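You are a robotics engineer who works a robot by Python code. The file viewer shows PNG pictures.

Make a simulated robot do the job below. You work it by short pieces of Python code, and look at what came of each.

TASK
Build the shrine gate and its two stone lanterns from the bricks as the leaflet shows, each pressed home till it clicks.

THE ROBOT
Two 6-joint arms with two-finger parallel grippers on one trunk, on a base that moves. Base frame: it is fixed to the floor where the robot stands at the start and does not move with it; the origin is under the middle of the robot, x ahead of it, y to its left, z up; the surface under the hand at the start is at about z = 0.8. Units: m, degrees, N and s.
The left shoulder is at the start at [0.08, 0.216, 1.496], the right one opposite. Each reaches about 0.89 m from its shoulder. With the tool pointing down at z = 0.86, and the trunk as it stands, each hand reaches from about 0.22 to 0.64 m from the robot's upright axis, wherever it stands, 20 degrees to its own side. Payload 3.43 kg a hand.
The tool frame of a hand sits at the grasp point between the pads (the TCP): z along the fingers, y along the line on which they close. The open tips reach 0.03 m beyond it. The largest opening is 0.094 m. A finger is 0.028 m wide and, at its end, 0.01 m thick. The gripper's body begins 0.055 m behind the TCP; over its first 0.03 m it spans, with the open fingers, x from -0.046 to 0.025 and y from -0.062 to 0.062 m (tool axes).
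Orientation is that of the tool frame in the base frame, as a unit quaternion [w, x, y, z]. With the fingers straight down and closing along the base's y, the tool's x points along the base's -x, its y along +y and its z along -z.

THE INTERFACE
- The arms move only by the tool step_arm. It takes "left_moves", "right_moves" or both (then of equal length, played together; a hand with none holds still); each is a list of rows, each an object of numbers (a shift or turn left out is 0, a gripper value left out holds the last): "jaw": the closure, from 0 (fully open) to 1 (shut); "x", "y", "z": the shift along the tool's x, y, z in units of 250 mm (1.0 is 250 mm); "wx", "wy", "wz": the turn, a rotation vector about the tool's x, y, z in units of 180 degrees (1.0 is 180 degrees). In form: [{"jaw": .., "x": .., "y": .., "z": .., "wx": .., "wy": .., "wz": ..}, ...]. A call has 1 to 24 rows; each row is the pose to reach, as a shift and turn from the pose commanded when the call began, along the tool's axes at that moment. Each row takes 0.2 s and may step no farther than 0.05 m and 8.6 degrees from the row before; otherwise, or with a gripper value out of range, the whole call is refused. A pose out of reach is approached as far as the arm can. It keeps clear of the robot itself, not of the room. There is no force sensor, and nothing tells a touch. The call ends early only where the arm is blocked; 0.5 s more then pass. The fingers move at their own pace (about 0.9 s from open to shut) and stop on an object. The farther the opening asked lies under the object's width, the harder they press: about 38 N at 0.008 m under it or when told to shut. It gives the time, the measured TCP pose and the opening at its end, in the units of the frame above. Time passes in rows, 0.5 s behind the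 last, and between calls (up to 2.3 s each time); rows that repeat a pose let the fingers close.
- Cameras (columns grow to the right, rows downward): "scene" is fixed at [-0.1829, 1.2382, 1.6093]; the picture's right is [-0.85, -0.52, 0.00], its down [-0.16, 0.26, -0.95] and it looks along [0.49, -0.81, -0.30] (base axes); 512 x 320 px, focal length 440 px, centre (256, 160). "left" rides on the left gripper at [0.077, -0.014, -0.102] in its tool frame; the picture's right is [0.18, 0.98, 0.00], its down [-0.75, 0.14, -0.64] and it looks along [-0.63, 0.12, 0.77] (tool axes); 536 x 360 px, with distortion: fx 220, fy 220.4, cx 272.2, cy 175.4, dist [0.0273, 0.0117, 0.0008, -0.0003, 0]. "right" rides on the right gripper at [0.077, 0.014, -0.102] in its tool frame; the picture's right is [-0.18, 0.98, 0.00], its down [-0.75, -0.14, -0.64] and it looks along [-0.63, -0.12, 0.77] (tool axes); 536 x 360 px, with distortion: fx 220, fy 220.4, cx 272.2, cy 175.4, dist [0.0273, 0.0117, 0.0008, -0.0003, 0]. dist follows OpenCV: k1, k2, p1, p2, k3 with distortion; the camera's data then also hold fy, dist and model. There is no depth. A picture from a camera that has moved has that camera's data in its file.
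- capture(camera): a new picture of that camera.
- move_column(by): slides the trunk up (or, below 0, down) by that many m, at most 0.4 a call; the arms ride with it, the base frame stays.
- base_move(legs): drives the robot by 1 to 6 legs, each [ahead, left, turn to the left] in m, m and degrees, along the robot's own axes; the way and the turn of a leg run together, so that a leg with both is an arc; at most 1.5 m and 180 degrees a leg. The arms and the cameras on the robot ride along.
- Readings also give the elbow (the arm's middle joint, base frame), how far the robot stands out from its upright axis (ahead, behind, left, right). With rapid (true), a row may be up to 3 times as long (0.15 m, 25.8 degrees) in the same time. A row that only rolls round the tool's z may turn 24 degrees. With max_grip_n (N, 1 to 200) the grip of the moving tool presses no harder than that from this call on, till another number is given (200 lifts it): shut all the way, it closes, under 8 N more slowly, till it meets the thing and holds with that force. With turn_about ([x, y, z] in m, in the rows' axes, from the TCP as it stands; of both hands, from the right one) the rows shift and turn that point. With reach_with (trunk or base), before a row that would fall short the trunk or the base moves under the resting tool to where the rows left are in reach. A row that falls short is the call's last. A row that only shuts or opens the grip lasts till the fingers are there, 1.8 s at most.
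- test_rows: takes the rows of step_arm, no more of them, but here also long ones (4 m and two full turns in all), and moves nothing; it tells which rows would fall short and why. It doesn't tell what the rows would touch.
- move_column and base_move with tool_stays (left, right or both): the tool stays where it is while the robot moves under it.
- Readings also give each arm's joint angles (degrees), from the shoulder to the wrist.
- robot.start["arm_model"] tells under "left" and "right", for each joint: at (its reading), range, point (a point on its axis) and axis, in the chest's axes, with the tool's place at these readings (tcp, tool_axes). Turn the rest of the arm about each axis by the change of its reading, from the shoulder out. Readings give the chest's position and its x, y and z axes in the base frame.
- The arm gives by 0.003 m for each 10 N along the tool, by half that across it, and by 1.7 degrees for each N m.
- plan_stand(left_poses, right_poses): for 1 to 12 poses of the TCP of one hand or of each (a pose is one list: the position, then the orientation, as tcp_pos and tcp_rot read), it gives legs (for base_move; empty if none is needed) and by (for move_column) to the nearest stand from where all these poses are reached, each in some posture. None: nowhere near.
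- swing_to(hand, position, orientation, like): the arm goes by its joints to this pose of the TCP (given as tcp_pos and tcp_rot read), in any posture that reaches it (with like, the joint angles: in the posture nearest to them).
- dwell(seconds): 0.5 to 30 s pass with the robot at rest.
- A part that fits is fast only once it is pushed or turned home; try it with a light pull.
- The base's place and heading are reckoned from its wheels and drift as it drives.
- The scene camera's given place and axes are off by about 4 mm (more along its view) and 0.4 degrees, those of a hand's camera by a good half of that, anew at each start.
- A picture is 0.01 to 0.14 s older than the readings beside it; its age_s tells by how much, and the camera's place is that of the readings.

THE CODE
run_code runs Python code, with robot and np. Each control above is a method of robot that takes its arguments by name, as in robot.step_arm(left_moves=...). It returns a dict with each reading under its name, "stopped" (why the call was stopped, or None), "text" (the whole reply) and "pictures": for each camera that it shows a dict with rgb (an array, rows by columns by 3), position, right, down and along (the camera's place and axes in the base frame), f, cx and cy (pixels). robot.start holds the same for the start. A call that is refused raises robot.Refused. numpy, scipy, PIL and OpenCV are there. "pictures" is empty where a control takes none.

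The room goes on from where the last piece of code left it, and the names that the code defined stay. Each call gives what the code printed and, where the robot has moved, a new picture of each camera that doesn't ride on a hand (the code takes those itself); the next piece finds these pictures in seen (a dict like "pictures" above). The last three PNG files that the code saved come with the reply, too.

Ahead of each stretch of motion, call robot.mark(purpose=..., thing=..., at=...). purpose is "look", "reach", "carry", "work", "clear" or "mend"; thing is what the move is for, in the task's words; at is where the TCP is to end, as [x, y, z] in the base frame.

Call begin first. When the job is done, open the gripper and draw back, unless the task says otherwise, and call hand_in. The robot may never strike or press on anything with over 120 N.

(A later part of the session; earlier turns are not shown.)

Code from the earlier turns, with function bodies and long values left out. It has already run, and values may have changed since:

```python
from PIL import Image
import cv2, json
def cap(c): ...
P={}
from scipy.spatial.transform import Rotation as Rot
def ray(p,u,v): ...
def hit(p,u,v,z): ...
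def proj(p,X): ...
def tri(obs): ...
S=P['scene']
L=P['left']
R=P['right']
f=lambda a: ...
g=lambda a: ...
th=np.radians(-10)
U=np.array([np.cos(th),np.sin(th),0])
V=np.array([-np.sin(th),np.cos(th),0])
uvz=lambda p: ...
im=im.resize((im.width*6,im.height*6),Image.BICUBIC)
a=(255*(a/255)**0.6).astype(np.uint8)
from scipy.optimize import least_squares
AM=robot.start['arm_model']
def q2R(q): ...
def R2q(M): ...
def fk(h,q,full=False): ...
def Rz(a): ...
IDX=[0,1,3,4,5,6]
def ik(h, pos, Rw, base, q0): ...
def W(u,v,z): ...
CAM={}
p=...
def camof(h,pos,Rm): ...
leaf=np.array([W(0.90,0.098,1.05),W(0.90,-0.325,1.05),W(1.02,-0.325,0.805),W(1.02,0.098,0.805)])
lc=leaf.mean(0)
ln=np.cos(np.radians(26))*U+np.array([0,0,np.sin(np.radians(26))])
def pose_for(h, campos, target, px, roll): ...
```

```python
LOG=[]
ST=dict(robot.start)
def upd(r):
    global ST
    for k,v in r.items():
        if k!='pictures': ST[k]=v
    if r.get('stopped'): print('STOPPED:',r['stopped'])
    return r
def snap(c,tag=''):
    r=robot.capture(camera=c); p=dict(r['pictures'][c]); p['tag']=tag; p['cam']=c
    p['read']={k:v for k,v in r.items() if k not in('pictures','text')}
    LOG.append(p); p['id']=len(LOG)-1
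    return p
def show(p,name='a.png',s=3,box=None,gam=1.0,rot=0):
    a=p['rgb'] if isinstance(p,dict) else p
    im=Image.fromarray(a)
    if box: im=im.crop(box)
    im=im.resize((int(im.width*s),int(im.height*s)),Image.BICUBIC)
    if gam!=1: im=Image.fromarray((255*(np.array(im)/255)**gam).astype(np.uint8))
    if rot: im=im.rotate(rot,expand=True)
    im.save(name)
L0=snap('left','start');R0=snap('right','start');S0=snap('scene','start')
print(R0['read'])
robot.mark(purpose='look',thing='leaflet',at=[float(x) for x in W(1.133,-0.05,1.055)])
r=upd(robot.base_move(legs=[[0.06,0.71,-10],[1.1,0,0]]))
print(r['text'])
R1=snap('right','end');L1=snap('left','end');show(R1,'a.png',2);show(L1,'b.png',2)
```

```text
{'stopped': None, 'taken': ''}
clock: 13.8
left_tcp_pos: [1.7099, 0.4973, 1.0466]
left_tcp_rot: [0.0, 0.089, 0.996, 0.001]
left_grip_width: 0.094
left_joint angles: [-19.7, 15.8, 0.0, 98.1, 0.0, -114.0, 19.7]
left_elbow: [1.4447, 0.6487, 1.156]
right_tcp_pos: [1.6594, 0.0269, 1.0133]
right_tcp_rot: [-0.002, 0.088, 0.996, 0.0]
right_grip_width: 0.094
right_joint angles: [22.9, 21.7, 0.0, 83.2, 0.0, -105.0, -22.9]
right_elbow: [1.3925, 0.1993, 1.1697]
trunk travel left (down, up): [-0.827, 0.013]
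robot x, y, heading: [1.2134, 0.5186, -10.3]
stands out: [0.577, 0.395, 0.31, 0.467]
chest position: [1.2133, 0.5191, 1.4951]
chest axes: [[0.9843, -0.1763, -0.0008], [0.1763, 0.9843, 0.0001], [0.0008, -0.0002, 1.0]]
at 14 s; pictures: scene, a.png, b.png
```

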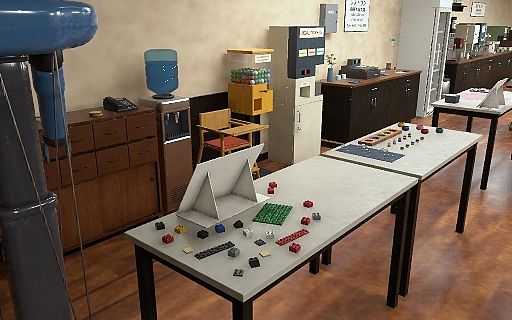

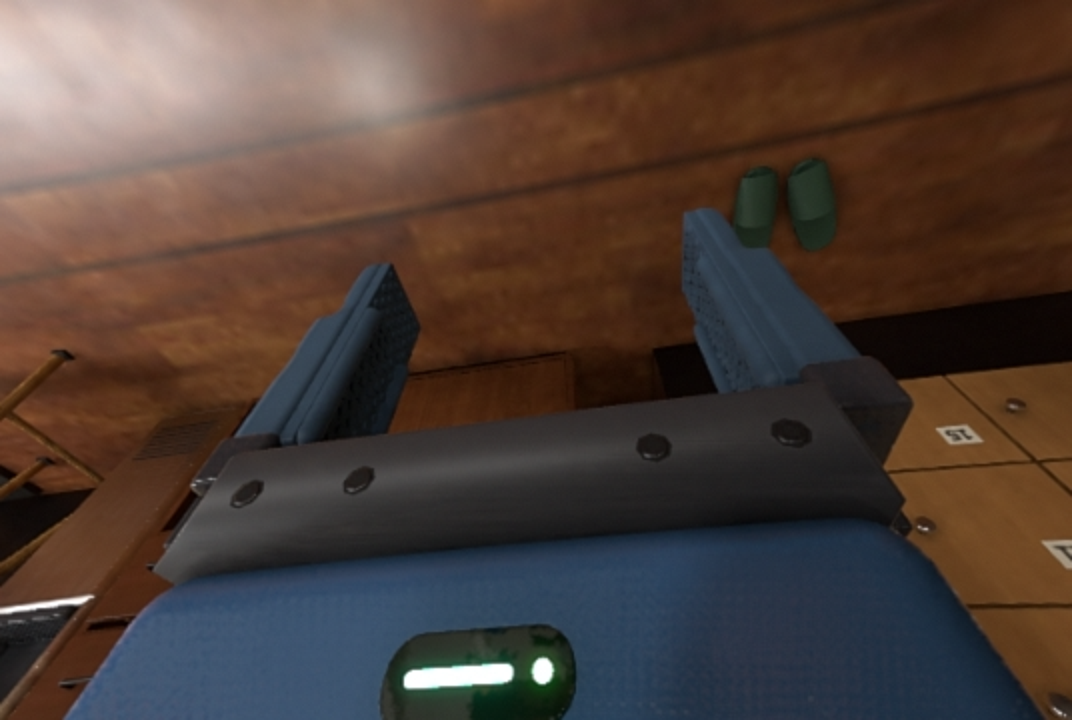

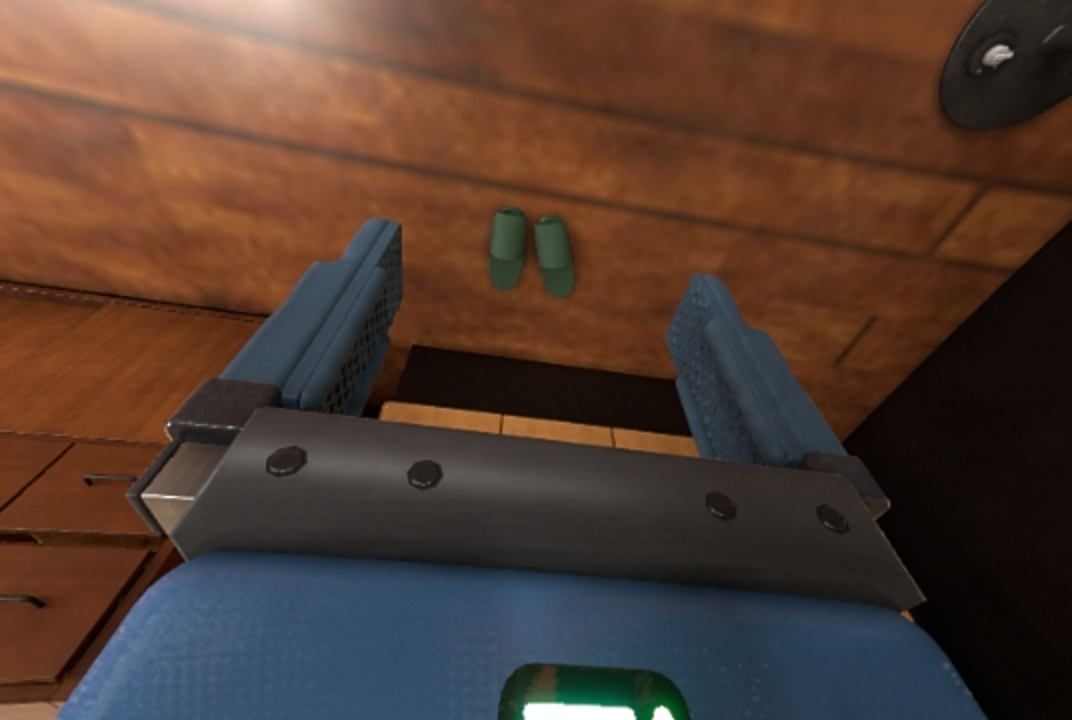

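```python
S1=seen['scene']
def base_now():
    c=ST['chest position']; ax=np.array(ST['chest axes']); return (c[0],c[1],np.degrees(np.arctan2(ax[0][1],ax[0][0])),c[2])
def fkw(h,q,b=None):
    b=b or base_now(); p,Rm,pts=fk(h,q,True); Rb=Rz(b[2]); o=np.array([b[0],b[1],b[3]])
    return Rb@p+o,Rb@Rm,pts@Rb.T+o
cp=lc+ln*0.34+V*(-0.05+0.113)
pos,Rm=pose_for('right',cp,lc,(262,100),190)
q,e=ik('right',pos,Rm,base_now(),[85,24,0,77,-45,-88,63]);print(q,e,uvz(pos))
print(proj(camof('right',pos,Rm),leaf))
qs=np.array(ST['right_joint angles'])
for s in np.linspace(0,1,6):
    p_,R_,pts=fkw('right',qs+(q-qs)*s);print(uvz(p_),uvz(pts[5]))
if e<1e-3:
    robot.mark(purpose='look',thing='leaflet',at=[float(x) for x in pos])
    r=upd(robot.swing_to(hand='right',position=[float(x) for x in pos],orientation=R2q(Rm),like=[float(x) for x in q]))
    print(r['text'])
    R2=snap('right','leaf1');show(R2,'a.png',3,rot=180)
```

```text
[ 80.1017  31.3208   0.      64.8479 -43.5086 -87.4482  81.3084] 4.115577435402996e-09 [ 1.1404 -0.0744  1.0558]
[[129.9697 206.4095]
 [379.777  168.5016]
 [400.2408 -16.0072]
 [ 46.3639 -31.6602]]
[1.6297 0.3164 1.0133] [1.6299 0.3162 1.2183]
[1.5807 0.1966 1.0119] [1.5933 0.2247 1.2145]
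[1.501  0.091  1.0155] [1.5373 0.1409 1.211 ]
[1.3962 0.0075 1.0243] [1.4638 0.0687 1.2078]
[ 1.2733 -0.0487  1.0378] [1.3752 0.0121 1.205 ]
[ 1.1404 -0.0744  1.0558] [ 1.2751 -0.0258  1.2025]
clock: 16.7
left_tcp_pos: [1.7093, 0.498, 1.0462]
left_tcp_rot: [0.0, 0.089, 0.996, 0.001]
left_grip_width: 0.094
left_joint angles: [-19.7, 15.8, 0.0, 98.1, 0.0, -114.0, 19.7]
left_elbow: [1.4447, 0.6487, 1.156]
right_tcp_pos: [1.1101, -0.2715, 1.0552]
right_tcp_rot: [0.043, 0.925, 0.055, -0.372]
right_grip_width: 0.094
right_joint angles: [80.1, 31.3, 0.0, 64.9, -43.2, -87.5, 81.5]
right_elbow: [1.2521, 0.0729, 1.206]
trunk travel left (down, up): [-0.827, 0.013]
robot x, y, heading: [1.2133, 0.5187, -10.3]
stands out: [0.544, 0.395, 0.31, 0.861]
chest position: [1.2116, 0.5187, 1.4948]
chest axes: [[0.9843, -0.1762, -0.0001], [0.1762, 0.9843, 0.0001], [0.0, -0.0001, 1.0]]
at 17 s; pictures: scene, a.png
```

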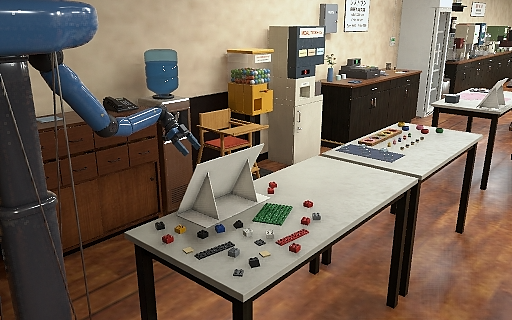

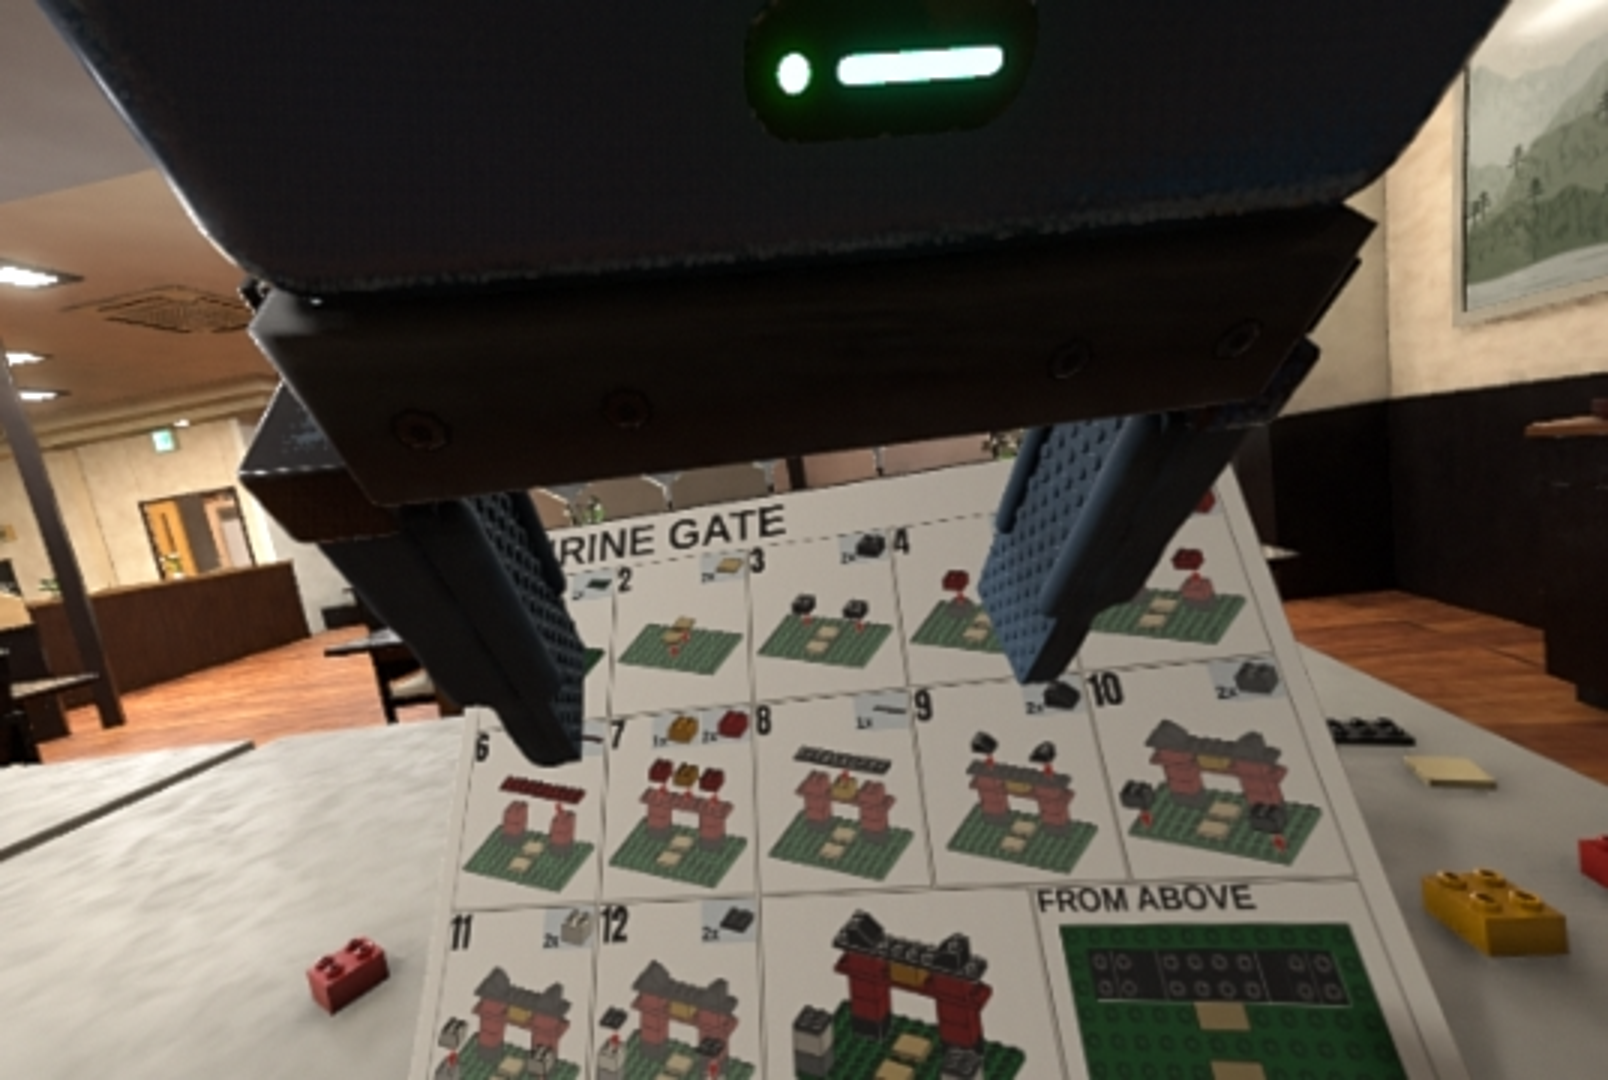

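```python
def avg(c,n=4,tag=''):
    ps=[snap(c,tag) for _ in range(n)]
    p=ps[0]; p['rgb']=np.mean([x['rgb'].astype(float) for x in ps],0).round().astype(np.uint8)
    for x in ps[1:]: LOG.pop()
    print('diff',np.abs(ps[1]['rgb'].astype(float)-ps[2]['rgb']).mean())
    return p
R2=avg('right',4,'leaf1')
a=R2['rgb'][::-1,::-1].copy()
show(a,'a.png',6,(180,150,430,245),0.8)
show(a,'b.png',5.5,(140,215,460,360),0.8)
show(S1,'c.png',7,(140,160,340,290),0.8)
```

```text
diff 0.818295674405749
at 17 s; pictures: a.png, b.png, c.png
```

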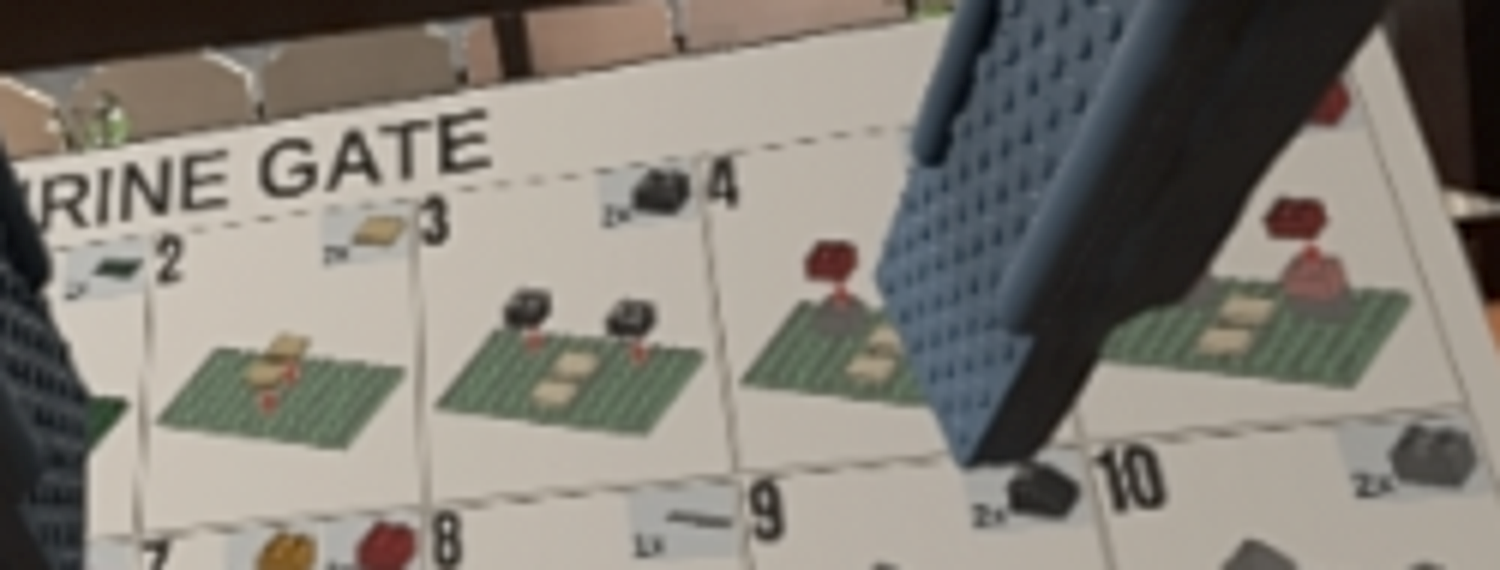

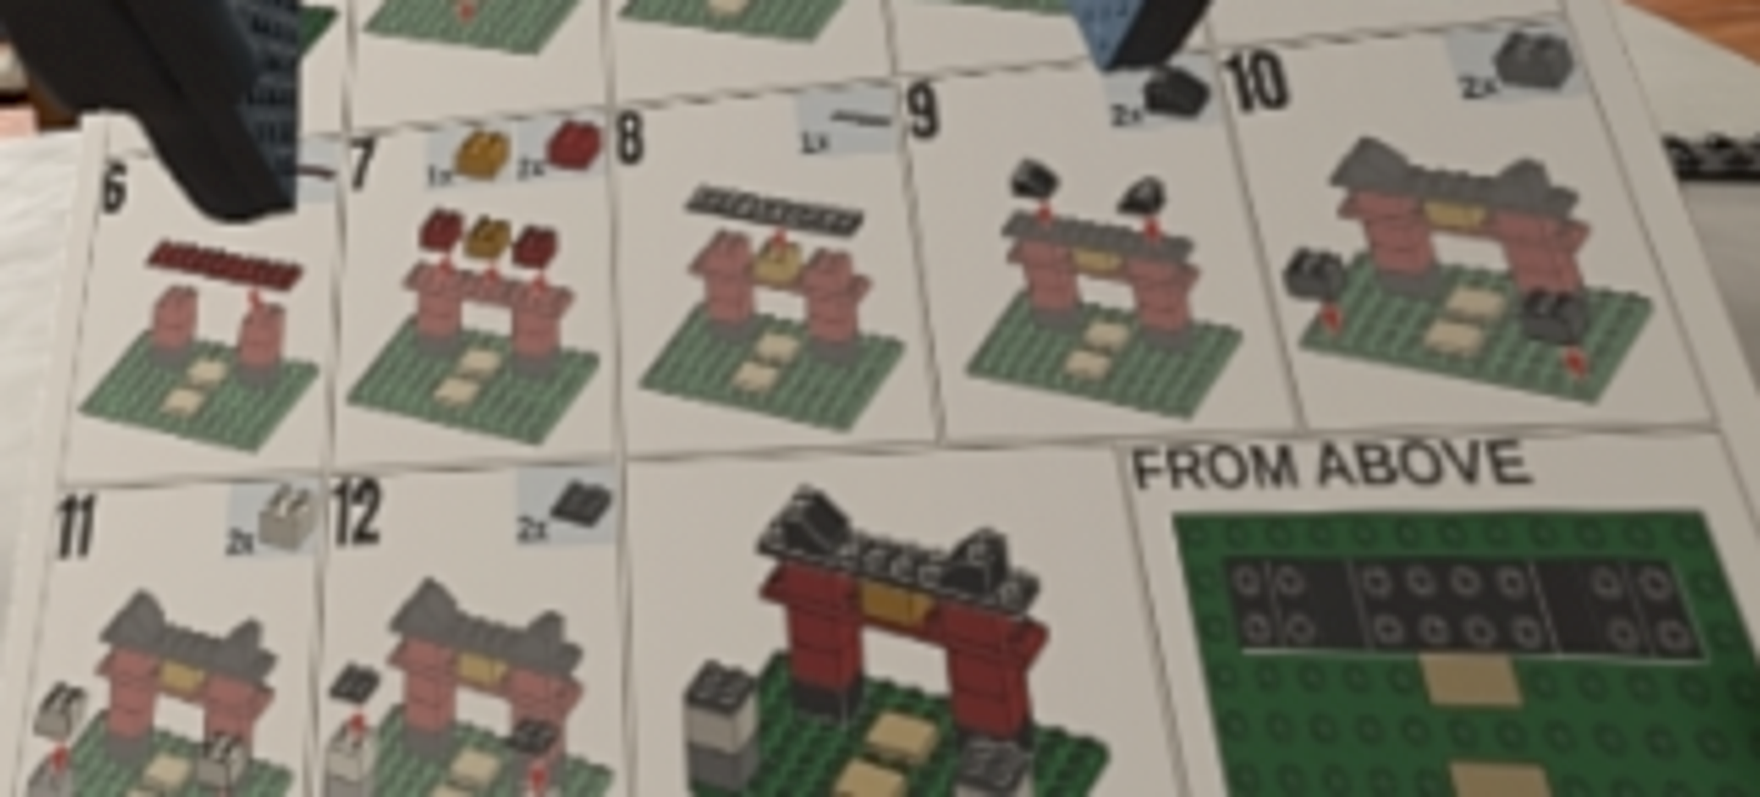

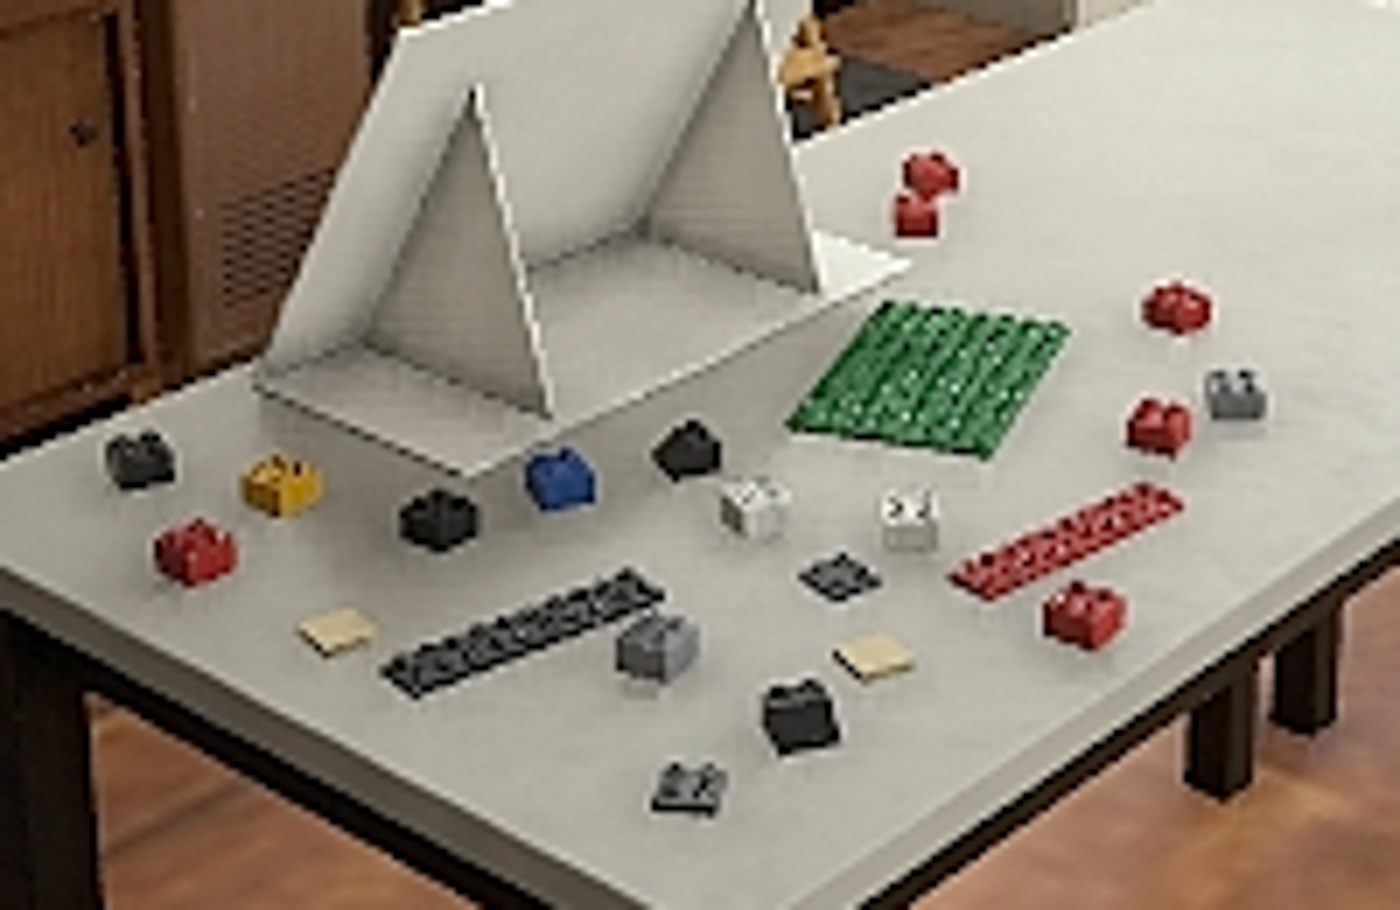

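```python
from scipy.spatial.transform import Slerp
print(ST['right_joint angles'],ST['right_tcp_pos'],ST['right_tcp_rot'])
CMD={'right':(pos.copy(),Rm.copy())}
JAW={'left':0.0,'right':0.0}
def meas(h): return np.array(ST[h+'_tcp_pos']),q2R(ST[h+'_tcp_rot'])
def rows_for(h,path):
    p0,R0=CMD[h]; rows=[]
    for p,Rm,j in path:
        d=R0.T@(p-p0)/0.25; w=Rot.from_matrix(R0.T@Rm).as_rotvec()/np.pi
        row=dict(x=float(d[0]),y=float(d[1]),z=float(d[2]),wx=float(w[0]),wy=float(w[1]),wz=float(w[2]))
        if j is not None: row['jaw']=float(j)
        rows.append(row)
    return rows
def seg(a,b,step=0.04,ang=7.5,jaw=None,n=None):
    (p0,R0),(p1,R1)=a,b
    rv=Rot.from_matrix(R0.T@R1).as_rotvec()
    n=n or max(1,int(np.ceil(max(np.linalg.norm(p1-p0)/step,np.degrees(np.linalg.norm(rv))/ang))))
    return [(p0+(p1-p0)*i/n,R0@Rot.from_rotvec(rv*i/n).as_matrix(),jaw) for i in range(1,n+1)]
def run(h,path,**kw):
    for i in range(0,len(path),24):
        part=path[i:i+24]
        r=upd(robot.step_arm(**{h+'_moves':rows_for(h,part)},**kw))
        CMD[h]=(part[-1][0].copy(),part[-1][1].copy())
        if r.get('stopped'): print(r['text']); break
    p,Rm=meas(h)
    print(h,'t',ST['clock'],'pos',p,'err mm',np.round((p-CMD[h][0])*1000,1),'rot err',np.round(np.degrees(Rot.from_matrix(Rm@CMD[h][1].T).as_rotvec()),2),'grip',ST[h+'_grip_width'])
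    return r
tg=W(1.0,-0.08,0.855)
cp=tg+0.25*(np.cos(np.radians(36))*U+np.array([0,0,np.sin(np.radians(36))]))+V*0.03
pos2,Rm2=pose_for('right',cp,tg,(262,68),180)
q,e=ik('right',pos2,Rm2,base_now(),ST['right_joint angles']);print(q,e,uvz(pos2),uvz(pos2+0.03*Rm2[:,2]))
print(proj(camof('right',pos2,Rm2),leaf))
print('1x2 red',uvz(hit(R2,535-345/3,359-975/3,0.81)),'yellow',uvz(hit(R2,535-1495/3,359-912/3,0.81)))
for uv in [(915,215),(930,175)]: print(uvz(hit(S1,uv[0]/7+140-.43,uv[1]/7+160-.43,0.81)))
```

```text
[80.1, 31.3, 0.0, 64.9, -43.2, -87.5, 81.5] [1.1101, -0.2715, 1.0552] [0.043, 0.925, 0.055, -0.372]
[ 87.1529  36.9231   0.      42.0064 -41.2772 -75.7489  80.5135] 1.7312965470092486e-09 [ 1.0782 -0.0729  0.9742] [ 1.0592 -0.0768  0.9513]
[[ 92.8957 258.8506]
 [413.2544 245.098 ]
 [477.2334  37.445 ]
 [ 31.6313 -46.1758]]
1x2 red [ 0.9346 -0.4405  0.81  ] yellow [0.9064 0.1927 0.81  ]
[ 0.8807 -0.3709  0.81  ]
[ 0.9225 -0.4387  0.81  ]
at 17 s; pictures: none, as the robot has not moved
```

```python
show(R2['rgb'][::-1,::-1].copy(),'c.png',14,(85,295,150,350),0.8)
robot.mark(purpose='look',thing='leaflet',at=[float(x) for x in pos2])
run('right',seg(CMD['right'],(pos2,Rm2),step=0.03,ang=5))
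R3=avg('right',4,'leaf2');a=R3['rgb'][::-1,::-1].copy()
show(a,'a.png',3.3,(0,140,536,360),0.8)
```

```text
right t 18.0 pos [ 1.0475 -0.2587  0.9723] err mm [-1.7  0.3 -1.9] rot err [-0.03 -0.11  0.01] grip 0.094
diff 4.179814469320067
at 18 s; pictures: scene, c.png, a.png
```

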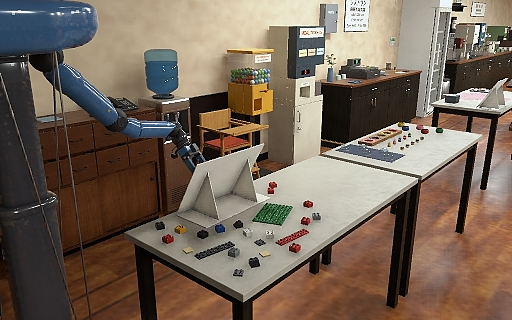

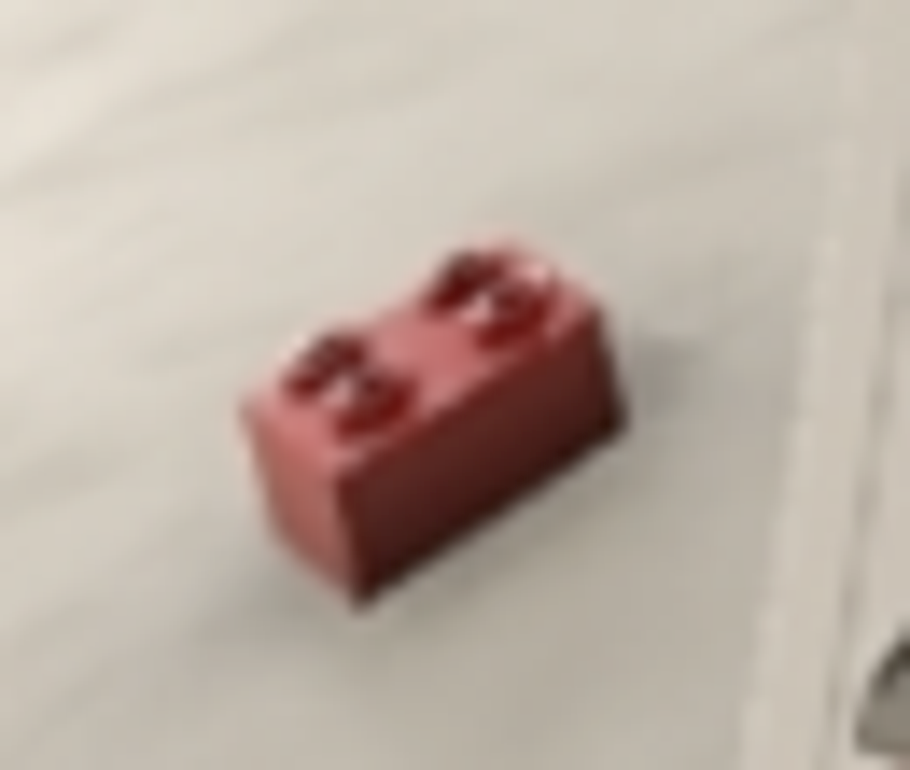

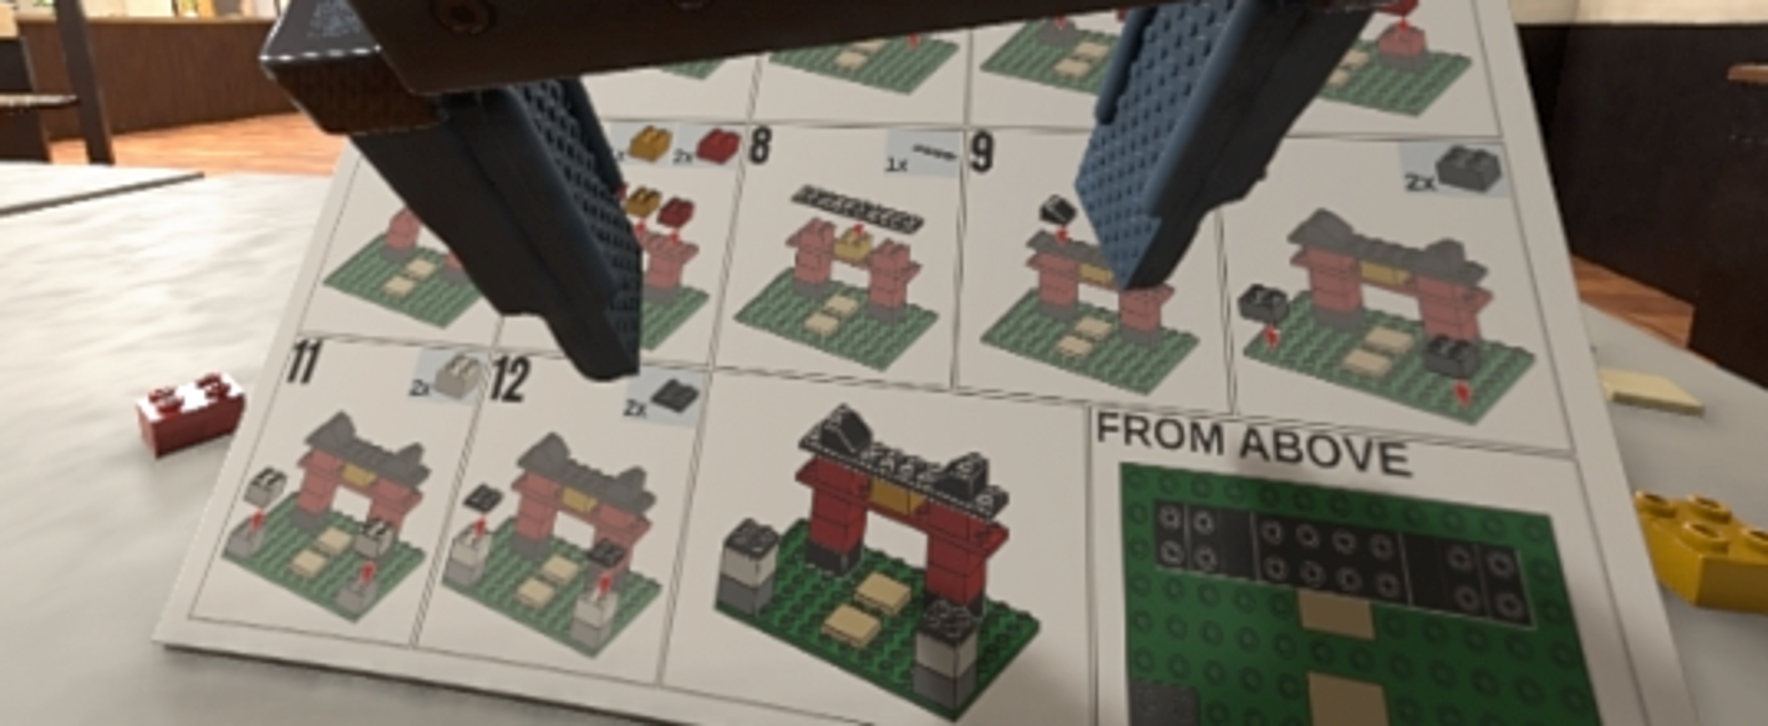

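```python
R3=avg('right',4,'leaf2')
for uv in [(245,405),(345,470),(603,305),(505,243)]:
    print(uvz(hit(R2,535-(85+uv[0]/14-.46),359-(295+uv[1]/14-.46),0.819)))
# leaflet plane from two views
def px3(uv): return (535-(uv[0]/3.3-.35),359-(140+uv[1]/3.3-.35))
def px2(uv): return (535-(140+uv[0]/5.5-.41),359-(215+uv[1]/5.5-.41))
pts=[tri([(R2,*px2(a)),(R3,*px3(b))]) for a,b in [((1175,514),(1121,463)),((1703,512),(1550,515)),((1718,430),(1575,455)),((625,458),(712,368)),((64,484),(298,333)),((895,78),(966,127))]]
for p in pts: print(uvz(p))
def rect(p,o,ex,ey,w,h,res):
    gx,gy=np.meshgrid(np.arange(0,w,res),np.arange(0,h,res))
    X=o+gx.reshape(-1,1)*ex+gy.reshape(-1,1)*ey
    uv=proj(p,X).astype(np.float32)
    return cv2.remap(p['rgb'],uv[:,0].reshape(gx.shape),uv[:,1].reshape(gx.shape),cv2.INTER_CUBIC)
pts=np.array(pts);c=pts.mean(0);_,_,vt=np.linalg.svd(pts-c);n=vt[2]*np.sign(vt[2][2]);print(n@U,n@V,n[2])
ex=np.cross([0,0,1],n);ex/=np.linalg.norm(ex);ey=np.cross(ex,n);ey*=-np.sign(ey[2])
o=pts[0]-ex*0.135-ey*0.02
show(rect(R3,o,ex,ey,0.26,0.11,0.00016),'a.png',1,gam=0.65)
o=pts[0]-ex*0.3-ey*0.19
show(rect(R2,o,ex,ey,0.43,0.19,0.00025),'b.png',1,gam=0.8)
show(rect(R3,o+ey*0.08,ex,ey,0.43,0.21,0.00025),'c.png',1,gam=0.8)
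```

```text
diff 1.567729063018242
[ 0.94   -0.4605  0.819 ]
[ 0.9523 -0.4327  0.819 ]
[ 0.9256 -0.4194  0.819 ]
[ 0.912  -0.4476  0.819 ]
[ 0.9938 -0.0145  0.8702]
[0.9964 0.0875 0.8721]
[0.9911 0.0945 0.8863]
[ 0.9947 -0.1419  0.8892]
[ 0.9932 -0.3011  0.8892]
[ 0.9471 -0.0641  0.9624]
0.8708702616779407 0.01543841031342103 0.4912704375514469
at 18 s; pictures: a.png, b.png, c.png
```

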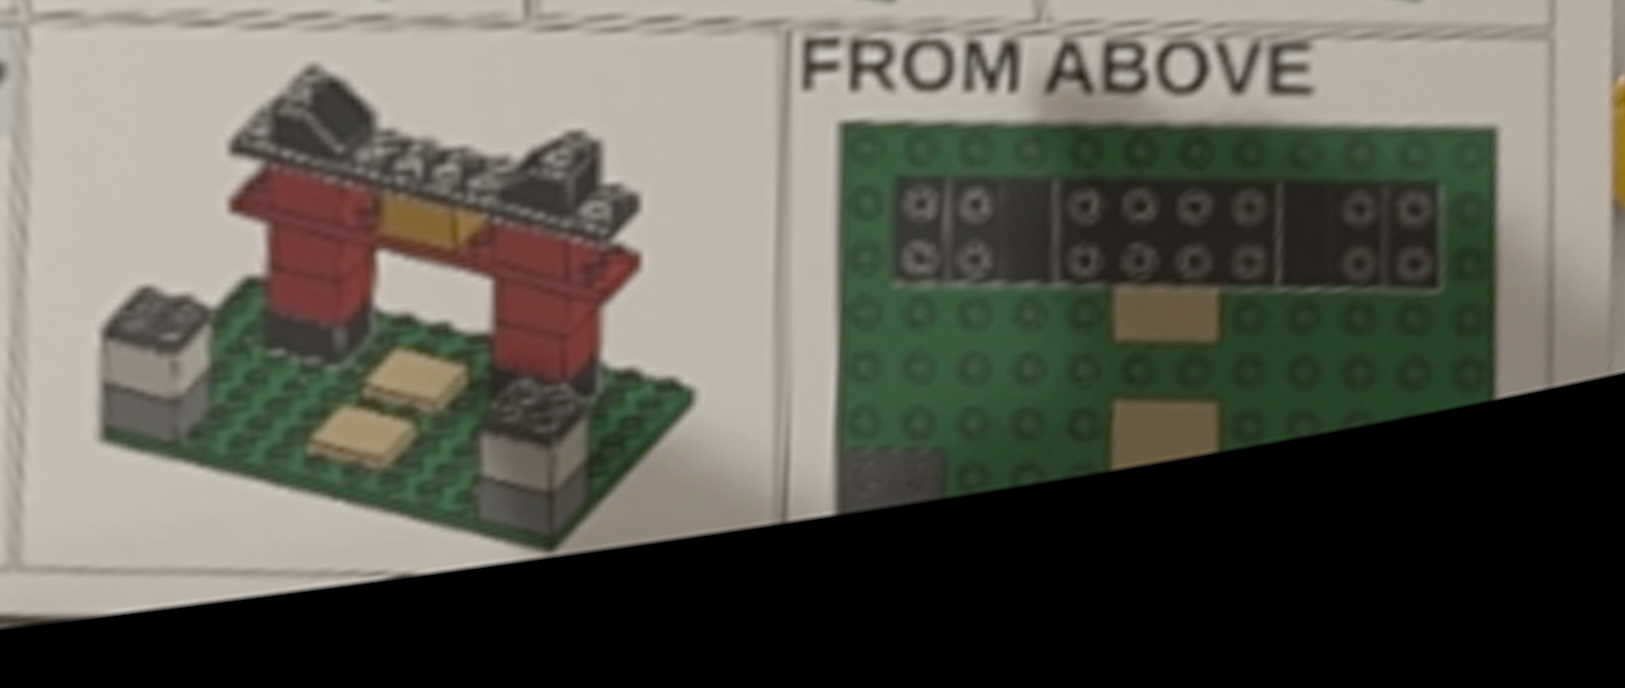

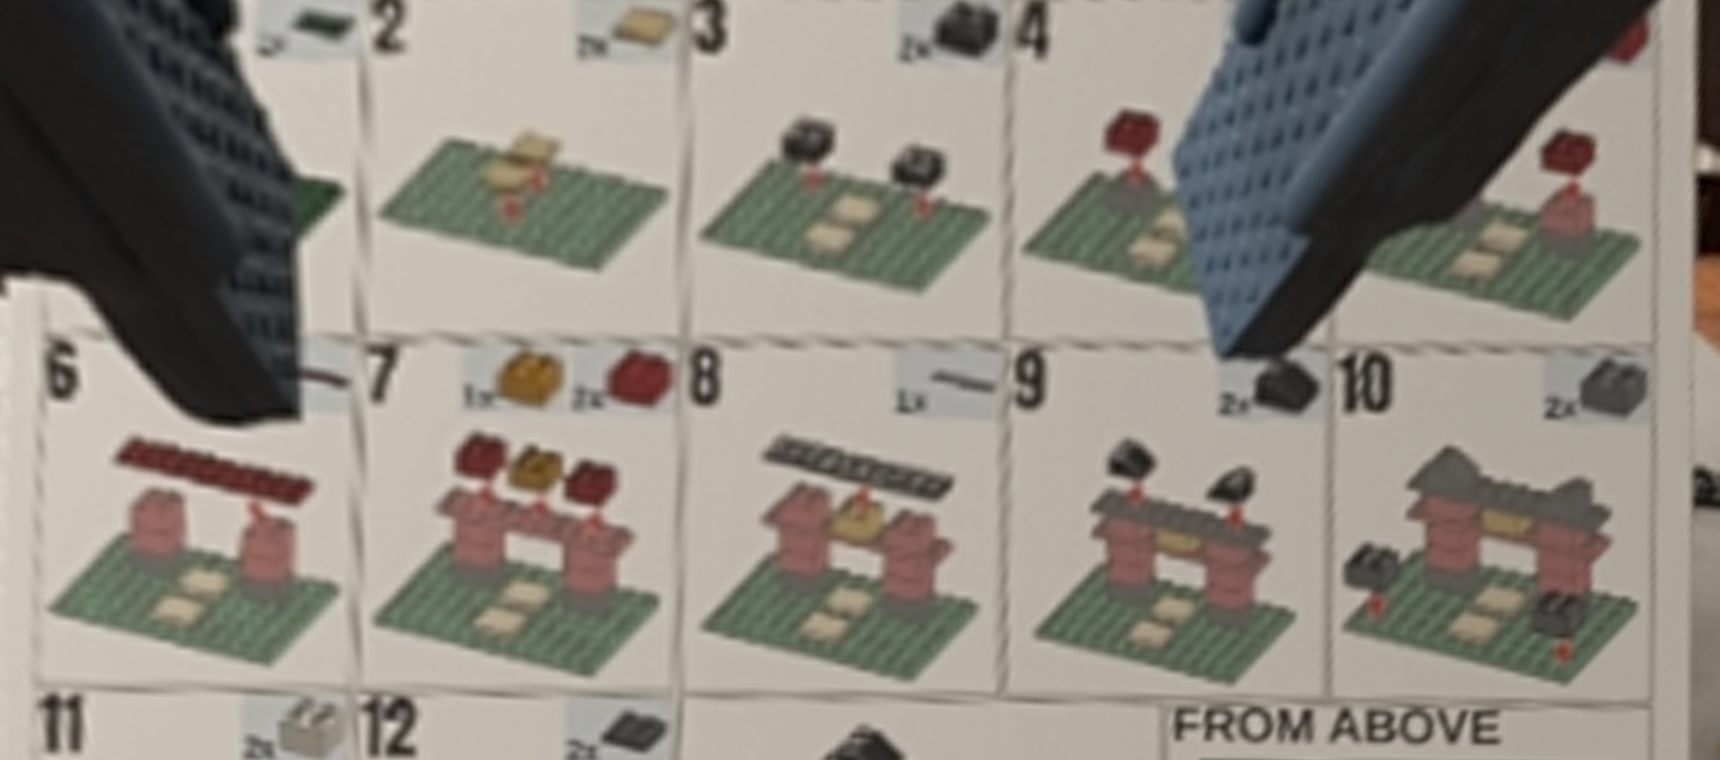

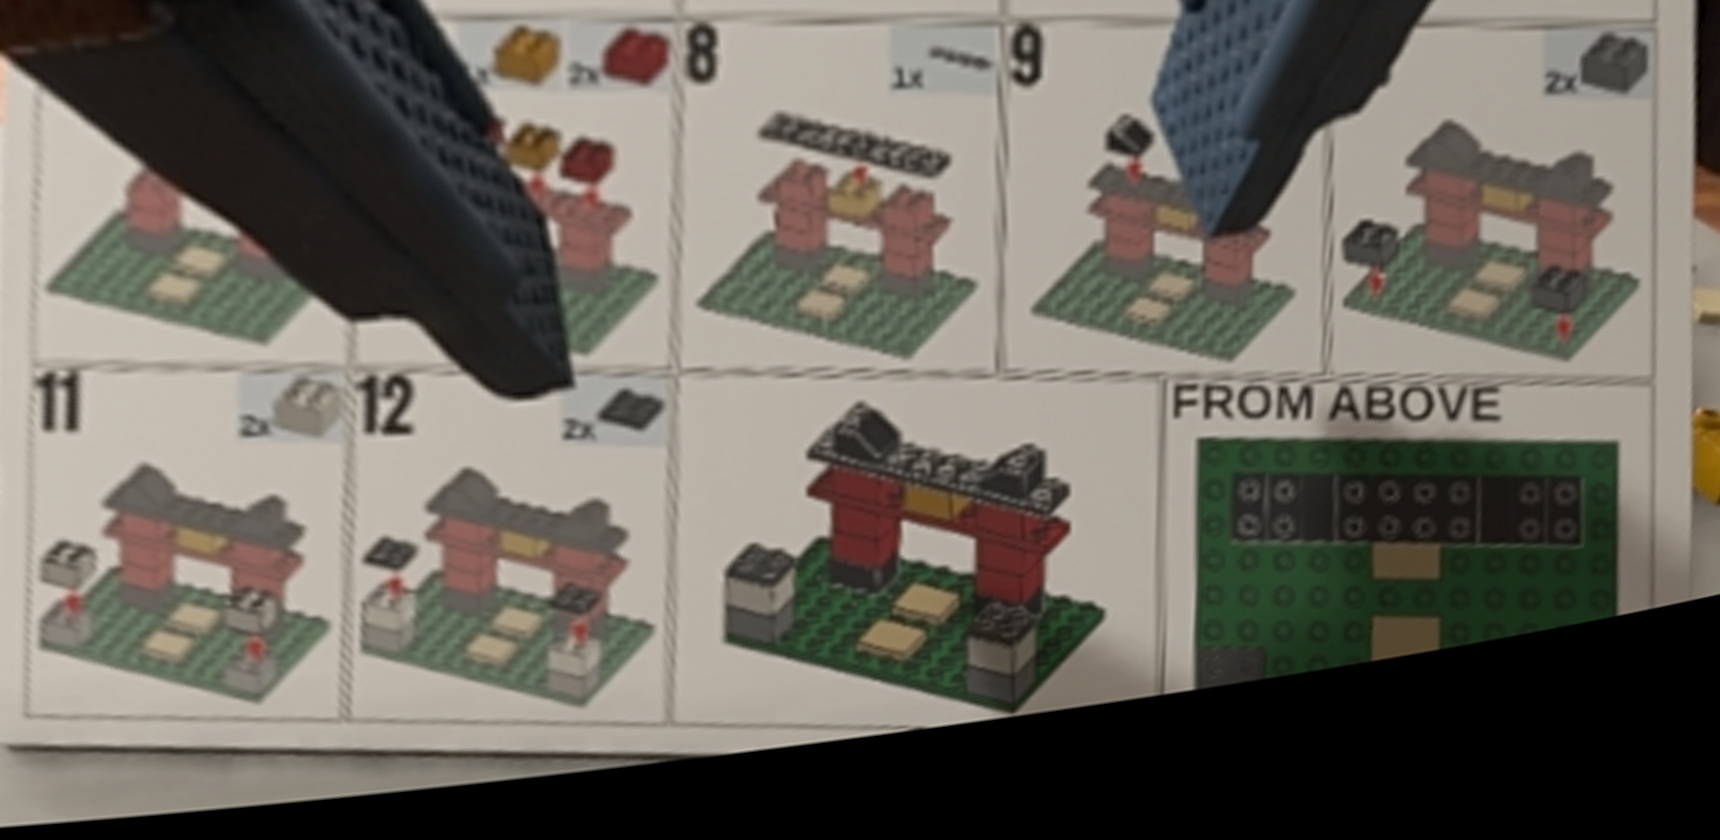

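```python
src='''
import numpy as np, cv2
from scipy.spatial.transform import Rotation as Rot
from scipy.optimize import least_squares
from scipy.spatial import ConvexHull
G=dict(pitch=0.016,gap=0.0002,hb=0.0192,hp=0.0064,rs=0.0048,hs=0.0036,rh=0.003,lip=0.0034,hbase=0.003)
def proj(p,X):
    X=np.atleast_2d(np.array(X,float))-p['position']
    c=np.stack([X@p['right'],X@p['down'],X@p['along']],1)
    z=np.maximum(c[:,2],0.005); x=c[:,0]/z; y=c[:,1]/z
    if 'dist' in p:
        k1,k2,p1,p2,k3=p['dist']; r2=np.minimum(x*x+y*y,3.0); s=1+k1*r2+k2*r2*r2+k3*r2**3
        x,y=x*s+2*p1*x*y+p2*(r2+2*x*x), y*s+p1*(r2+2*y*y)+2*p2*x*y
    return np.stack([p['cx']+PPO[0]+p['f']*x,p['cy']+PPO[1]+p.get('fy',p['f'])*y],1)
PPO=[0.0,0.0]
KINDS=dict(brick=(2,2,'hb'),plate=(2,2,'hp'),tile=(2,2,'hp'),slope=(2,2,'hb'),beam=(2,10,'hp'),base=(8,12,'hbase'))
AN=np.linspace(0,2*np.pi,16,endpoint=False); CIR=np.stack([np.cos(AN),np.sin(AN),0*AN],1)
def geom(kind):
    nx,ny,hk=KINDS[kind]; h=G[hk]; a=nx*G['pitch']/2-G['gap']/2; b=ny*G['pitch']/2-G['gap']/2
    if kind=='slope':  # high side at -x
        l=G['lip']
        F=[('top',[(-a,-b,h),(0,-b,h),(0,b,h),(-a,b,h)]),('sl',[(0,-b,h),(a,-b,l),(a,b,l),(0,b,h)]),
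           ('xp',[(a,-b,0),(a,b,0),(a,b,l),(a,-b,l)]),('xm',[(-a,b,0),(-a,-b,0),(-a,-b,h),(-a,b,h)]),
           ('yp',[(a,b,0),(-a,b,0),(-a,b,h),(0,b,h),(a,b,l)]),('ym',[(-a,-b,0),(a,-b,0),(a,-b,l),(0,-b,h),(-a,-b,h)])]
    else:
        F=[('top',[(-a,-b,h),(a,-b,h),(a,b,h),(-a,b,h)]),('xp',[(a,-b,0),(a,b,0),(a,b,h),(a,-b,h)]),('xm',[(-a,b,0),(-a,-b,0),(-a,-b,h),(-a,b,h)]),
           ('yp',[(a,b,0),(-a,b,0),(-a,b,h),(a,b,h)]),('ym',[(-a,-b,0),(a,-b,0),(a,-b,h),(-a,-b,h)])]
    st=[] if kind=='tile' else [((i-(nx-1)/2)*G['pitch'],(j-(ny-1)/2)*G['pitch'],h) for i in range(nx) for j in range(ny) if kind!='slope' or i==0]
    return [(n,np.array(v,float)) for n,v in F],np.array(st,float).reshape(-1,3)
def sub(v,k):
    w=np.roll(v,-1,0); t=np.arange(k)[None,:,None]/k
    return (v[:,None]*(1-t)+w[:,None]*t).reshape(-1,3)
def polys(p,kind,t,R):
    F,st=geom(kind); out=[]; c=np.array(p['position'])
    for n,v in F:
        w=v@R.T+t; nn=np.cross(w[1]-w[0],w[2]-w[1])
        if nn@(c-w[0])>0: out.append((n,proj(p,sub(w,8 if kind in('beam','base') else 2))))
    if len(st):
        sw=st@R.T+t; o=np.argsort(-np.linalg.norm(sw-c,axis=1)); sw=sw[o]; C=CIR@R.T; up=R[:,2]*G['hs']
        X=np.stack([sw[:,None]+C*G['rs'],sw[:,None]+C*G['rs']+up,sw[:,None]+C*G['rh']+up],1)
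        uv=proj(p,X.reshape(-1,3)).reshape(len(sw),3,16,2)
        for k in range(len(sw)):
            hh=cv2.convexHull(uv[k,:2].reshape(-1,2).astype(np.float32))[:,0].astype(float)
            out+= [('ss',hh),('sr',uv[k,1]),('sh',uv[k,2])]
    return out
def boxpoly(p,lo,hi,t,R):
    v=np.array([[x,y,z] for x in(lo[0],hi[0]) for y in(lo[1],hi[1]) for z in np.linspace(lo[2],hi[2],4)])
    return cv2.convexHull(proj(p,v@R.T+t).astype(np.float32))[:,0].astype(float)
def fillmask(shape,pl):
    m=np.zeros(shape[:2],np.uint8)
    for q in pl: cv2.fillPoly(m,[np.round(np.clip(q,-3000,3000)*16).astype(np.int32)],1,shift=4)
    return m>0
def cover(p,parts,box,names,ss=5,sig=0.7):
    x0,y0,x1,y1=box; lab=np.zeros(((y1-y0)*ss,(x1-x0)*ss),np.uint8)
    for i,(kind,t,R) in enumerate(parts):
        for n,uv in polys(p,kind,t,R):
            if (i,n) not in names: continue
            q=(uv-[x0,y0]+0.5)*ss-0.5
            cv2.fillPoly(lab,[np.round(np.clip(q,-8000,8000)*16).astype(np.int32)],names[(i,n)],shift=4)
    out=[]
    for k in range(1,max(names.values())+1):
        m=cv2.resize((lab==k).astype(np.float32),(x1-x0,y1-y0),interpolation=cv2.INTER_AREA)
        out.append(cv2.GaussianBlur(m,(0,0),sig))
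    return np.stack(out,-1)
class Term:
    def __init__(s,p,parts,mask=None,pad=6,hp=2.5,only=None,ss=5,gam=0.75):
        s.ss=ss; s.hp=hp; s.names={}; pts=[]; pl=[]
        for i,(kind,t,R) in enumerate(parts):
            for n,uv in polys(p,kind,t,R):
                s.names.setdefault((i,n),len(s.names)+1)
                if only is None or i in only: pts.append(uv); pl.append(uv)
        pts=np.vstack(pts); H,Wd=p['rgb'].shape[:2]
        x0,y0=np.maximum(np.floor(pts.min(0))-pad,0).astype(int); x1,y1=np.minimum(np.ceil(pts.max(0))+pad+1,[Wd,H]).astype(int)
        s.box=(x0,y0,x1,y1); m=fillmask((H,Wd),pl).astype(np.uint8); m=cv2.dilate(m,cv2.getStructuringElement(cv2.MORPH_ELLIPSE,(2*pad+1,2*pad+1)))>0
        if mask is not None: m&=~mask
        s.m=m[y0:y1,x0:x1]; s.mf=s.m.astype(np.float32); s.den=np.maximum(cv2.GaussianBlur(s.mf,(0,0),hp),1e-3)[...,None]
        s.y=s.high(255*(p['rgb'][y0:y1,x0:x1].astype(np.float32)/255)**gam)
    def high(s,a):
        b=cv2.GaussianBlur(a*s.mf[...,None],(0,0),s.hp).reshape(a.shape)/s.den
        return (a-b)[s.m]
    def res(s,p,parts):
        A=s.high(cover(p,parts,s.box,s.names,s.ss)).astype(float)
        c=np.linalg.solve(A.T@A+1e-2*np.eye(A.shape[1]),A.T@s.y)
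        return (A@c-s.y).ravel()
def lm(fun,x0,h,it=12,tol=0.03):
    x=np.array(x0,float); h=np.array(h,float); r=fun(x); lam=1e-3
    for _ in range(it):
        J=np.stack([(fun(x+np.eye(len(x))[i]*h[i])-fun(x-np.eye(len(x))[i]*h[i]))/2 for i in range(len(x))],1)
        A=J.T@J; d=-np.linalg.solve(A+lam*np.diag(np.diag(A))+1e-9*np.eye(len(x)),J.T@r)
        best=None
        for k in (3,1.7,1,0.4):
            r2=fun(x+k*d*h)
            if best is None or r2@r2<best[0]: best=(r2@r2,k,r2)
        if best[0]>=r@r: break
        x=x+best[1]*d*h; r=best[2]
        if np.abs(best[1]*d).max()<tol: break
    return x,r
def overlay(p,parts,box=None,s=6,gam=0.75,col=(0,255,255),pad=14,mask=None,kinds=('top','sl','xp','xm','yp','ym','sr')):
    pl=[(n,uv) for kind,t,R in parts for n,uv in polys(p,kind,t,R)]
    H,Wd=p['rgb'].shape[:2]
    if box is None:
        pts=np.vstack([uv for n,uv in pl]); box=(*np.maximum(pts.min(0)-pad,0).astype(int),*np.minimum(pts.max(0)+pad,[Wd,H]).astype(int))
    x0,y0,x1,y1=box
    a=(255*(p['rgb']/255)**gam).astype(np.uint8)
    if mask is not None: a=a.copy(); a[mask]=(a[mask]*0.7+np.array([60,0,60])).astype(np.uint8)
    a=cv2.resize(np.ascontiguousarray(a[y0:y1,x0:x1]),None,fx=s,fy=s,interpolation=cv2.INTER_CUBIC)
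    for n,uv in pl:
        if n in kinds: cv2.polylines(a,[np.round(np.clip((uv-[x0,y0]+0.5)*s-0.5,-8000,8000)*16).astype(np.int32)],True,col,1,cv2.LINE_AA,shift=4)
    return a
def montage(ims,W=1600):
    rows=[];cur=[];w=0
    for a in ims:
        if cur and w+a.shape[1]>W: rows.append(cur);cur=[];w=0
        cur.append(a);w+=a.shape[1]+4
    rows.append(cur); Wd=max(sum(a.shape[1]+4 for a in r) for r in rows); Ht=sum(max(a.shape[0] for a in r)+4 for r in rows)
    o=np.zeros((Ht,Wd,3),np.uint8);y=0
    for r in rows:
        x=0
        for a in r: o[y:y+a.shape[0],x:x+a.shape[1]]=a; x+=a.shape[1]+4
        y+=max(a.shape[0] for a in r)+4
    return o
'''
exec(src)
def save(a,name='a.png'): Image.fromarray(a).save(name)
def toolof(p):
    t,Rc=NOM[p['cam']]; Rw=np.stack([p['right'],p['down'],p['along']],1); Rm=Rw@Rc.T
    u_,_,vt=np.linalg.svd(Rm); Rm=u_@vt
    return np.array(p['position'])-Rm@t,Rm
# nominal mounts
def nomR(sg):
    al=np.array([-0.077,-sg*0.0145,0.094]); return al
for p in (R0,R1,R2,R3): print(p['position'],p['right'],p['down'],p['along'])
print(L0['position'],L0['right'],L0['down'],L0['along'])
print(P['right']['position'],P['left']['position'])
for h,pp,tp,tq in [('right',R1,[1.6594, 0.0269, 1.0133],[-0.002, 0.088, 0.996, 0.0]),('right',R2,[1.1101, -0.2715, 1.0552],[0.043, 0.925, 0.055, -0.372]),('right',R3,ST['right_tcp_pos'],ST['right_tcp_rot']),('left',L1,[1.7099, 0.4973, 1.0466],[0.0, 0.089, 0.996, 0.001])]:
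    M=q2R(tq);print(h,M.T@(pp['position']-tp),(M.T@np.stack([pp['right'],pp['down'],pp['along']],1)).T.ravel())
```

```text
[ 0.4499 -0.3891  1.1156] [ 0.1854  0.9827 -0.    ] [ 0.7534 -0.1421  0.6421] [ 0.6309 -0.119  -0.7667]
[1.5861 0.0557 1.114 ] [ 0.3532  0.9355 -0.0012] [ 0.7188 -0.2706  0.6406] [ 0.5989 -0.2271 -0.768 ]
[ 1.2376 -0.2678  1.076 ] [-0.0009 -0.9862  0.1658] [-0.1194  0.1647  0.9791] [-0.9928 -0.019  -0.1179]
[ 1.1741 -0.2561  1.0004] [ 0.0225 -0.9997  0.0089] [-0.1726  0.0048  0.985 ] [-0.9847 -0.0237 -0.1725]
[0.4167 0.0514 1.1492] [-0.185   0.9827  0.0018] [0.7541 0.1408 0.6415] [ 0.6301  0.1201 -0.7672]
[ 0.4499 -0.3891  1.1156] [0.4167 0.0514 1.1492]
right [ 0.0776  0.0155 -0.1004] [-0.1837  0.9829  0.0001 -0.7526 -0.1406 -0.6436 -0.6325 -0.1183  0.7655]
right [ 0.0772  0.0142 -0.1026] [-0.1845  0.9829  0.0003 -0.7533 -0.1412 -0.6424 -0.6312 -0.1187  0.7664]
right [ 0.0771  0.0147 -0.1032] [-0.1828  0.9831 -0.001  -0.7548 -0.1409 -0.6407 -0.6299 -0.1164  0.7678]
left [ 0.0765 -0.0139 -0.1016] [ 0.1853  0.9827  0.0014 -0.7544  0.1432 -0.6407 -0.6298  0.1177  0.7678]
at 18 s; pictures: none, as the robot has not moved
```

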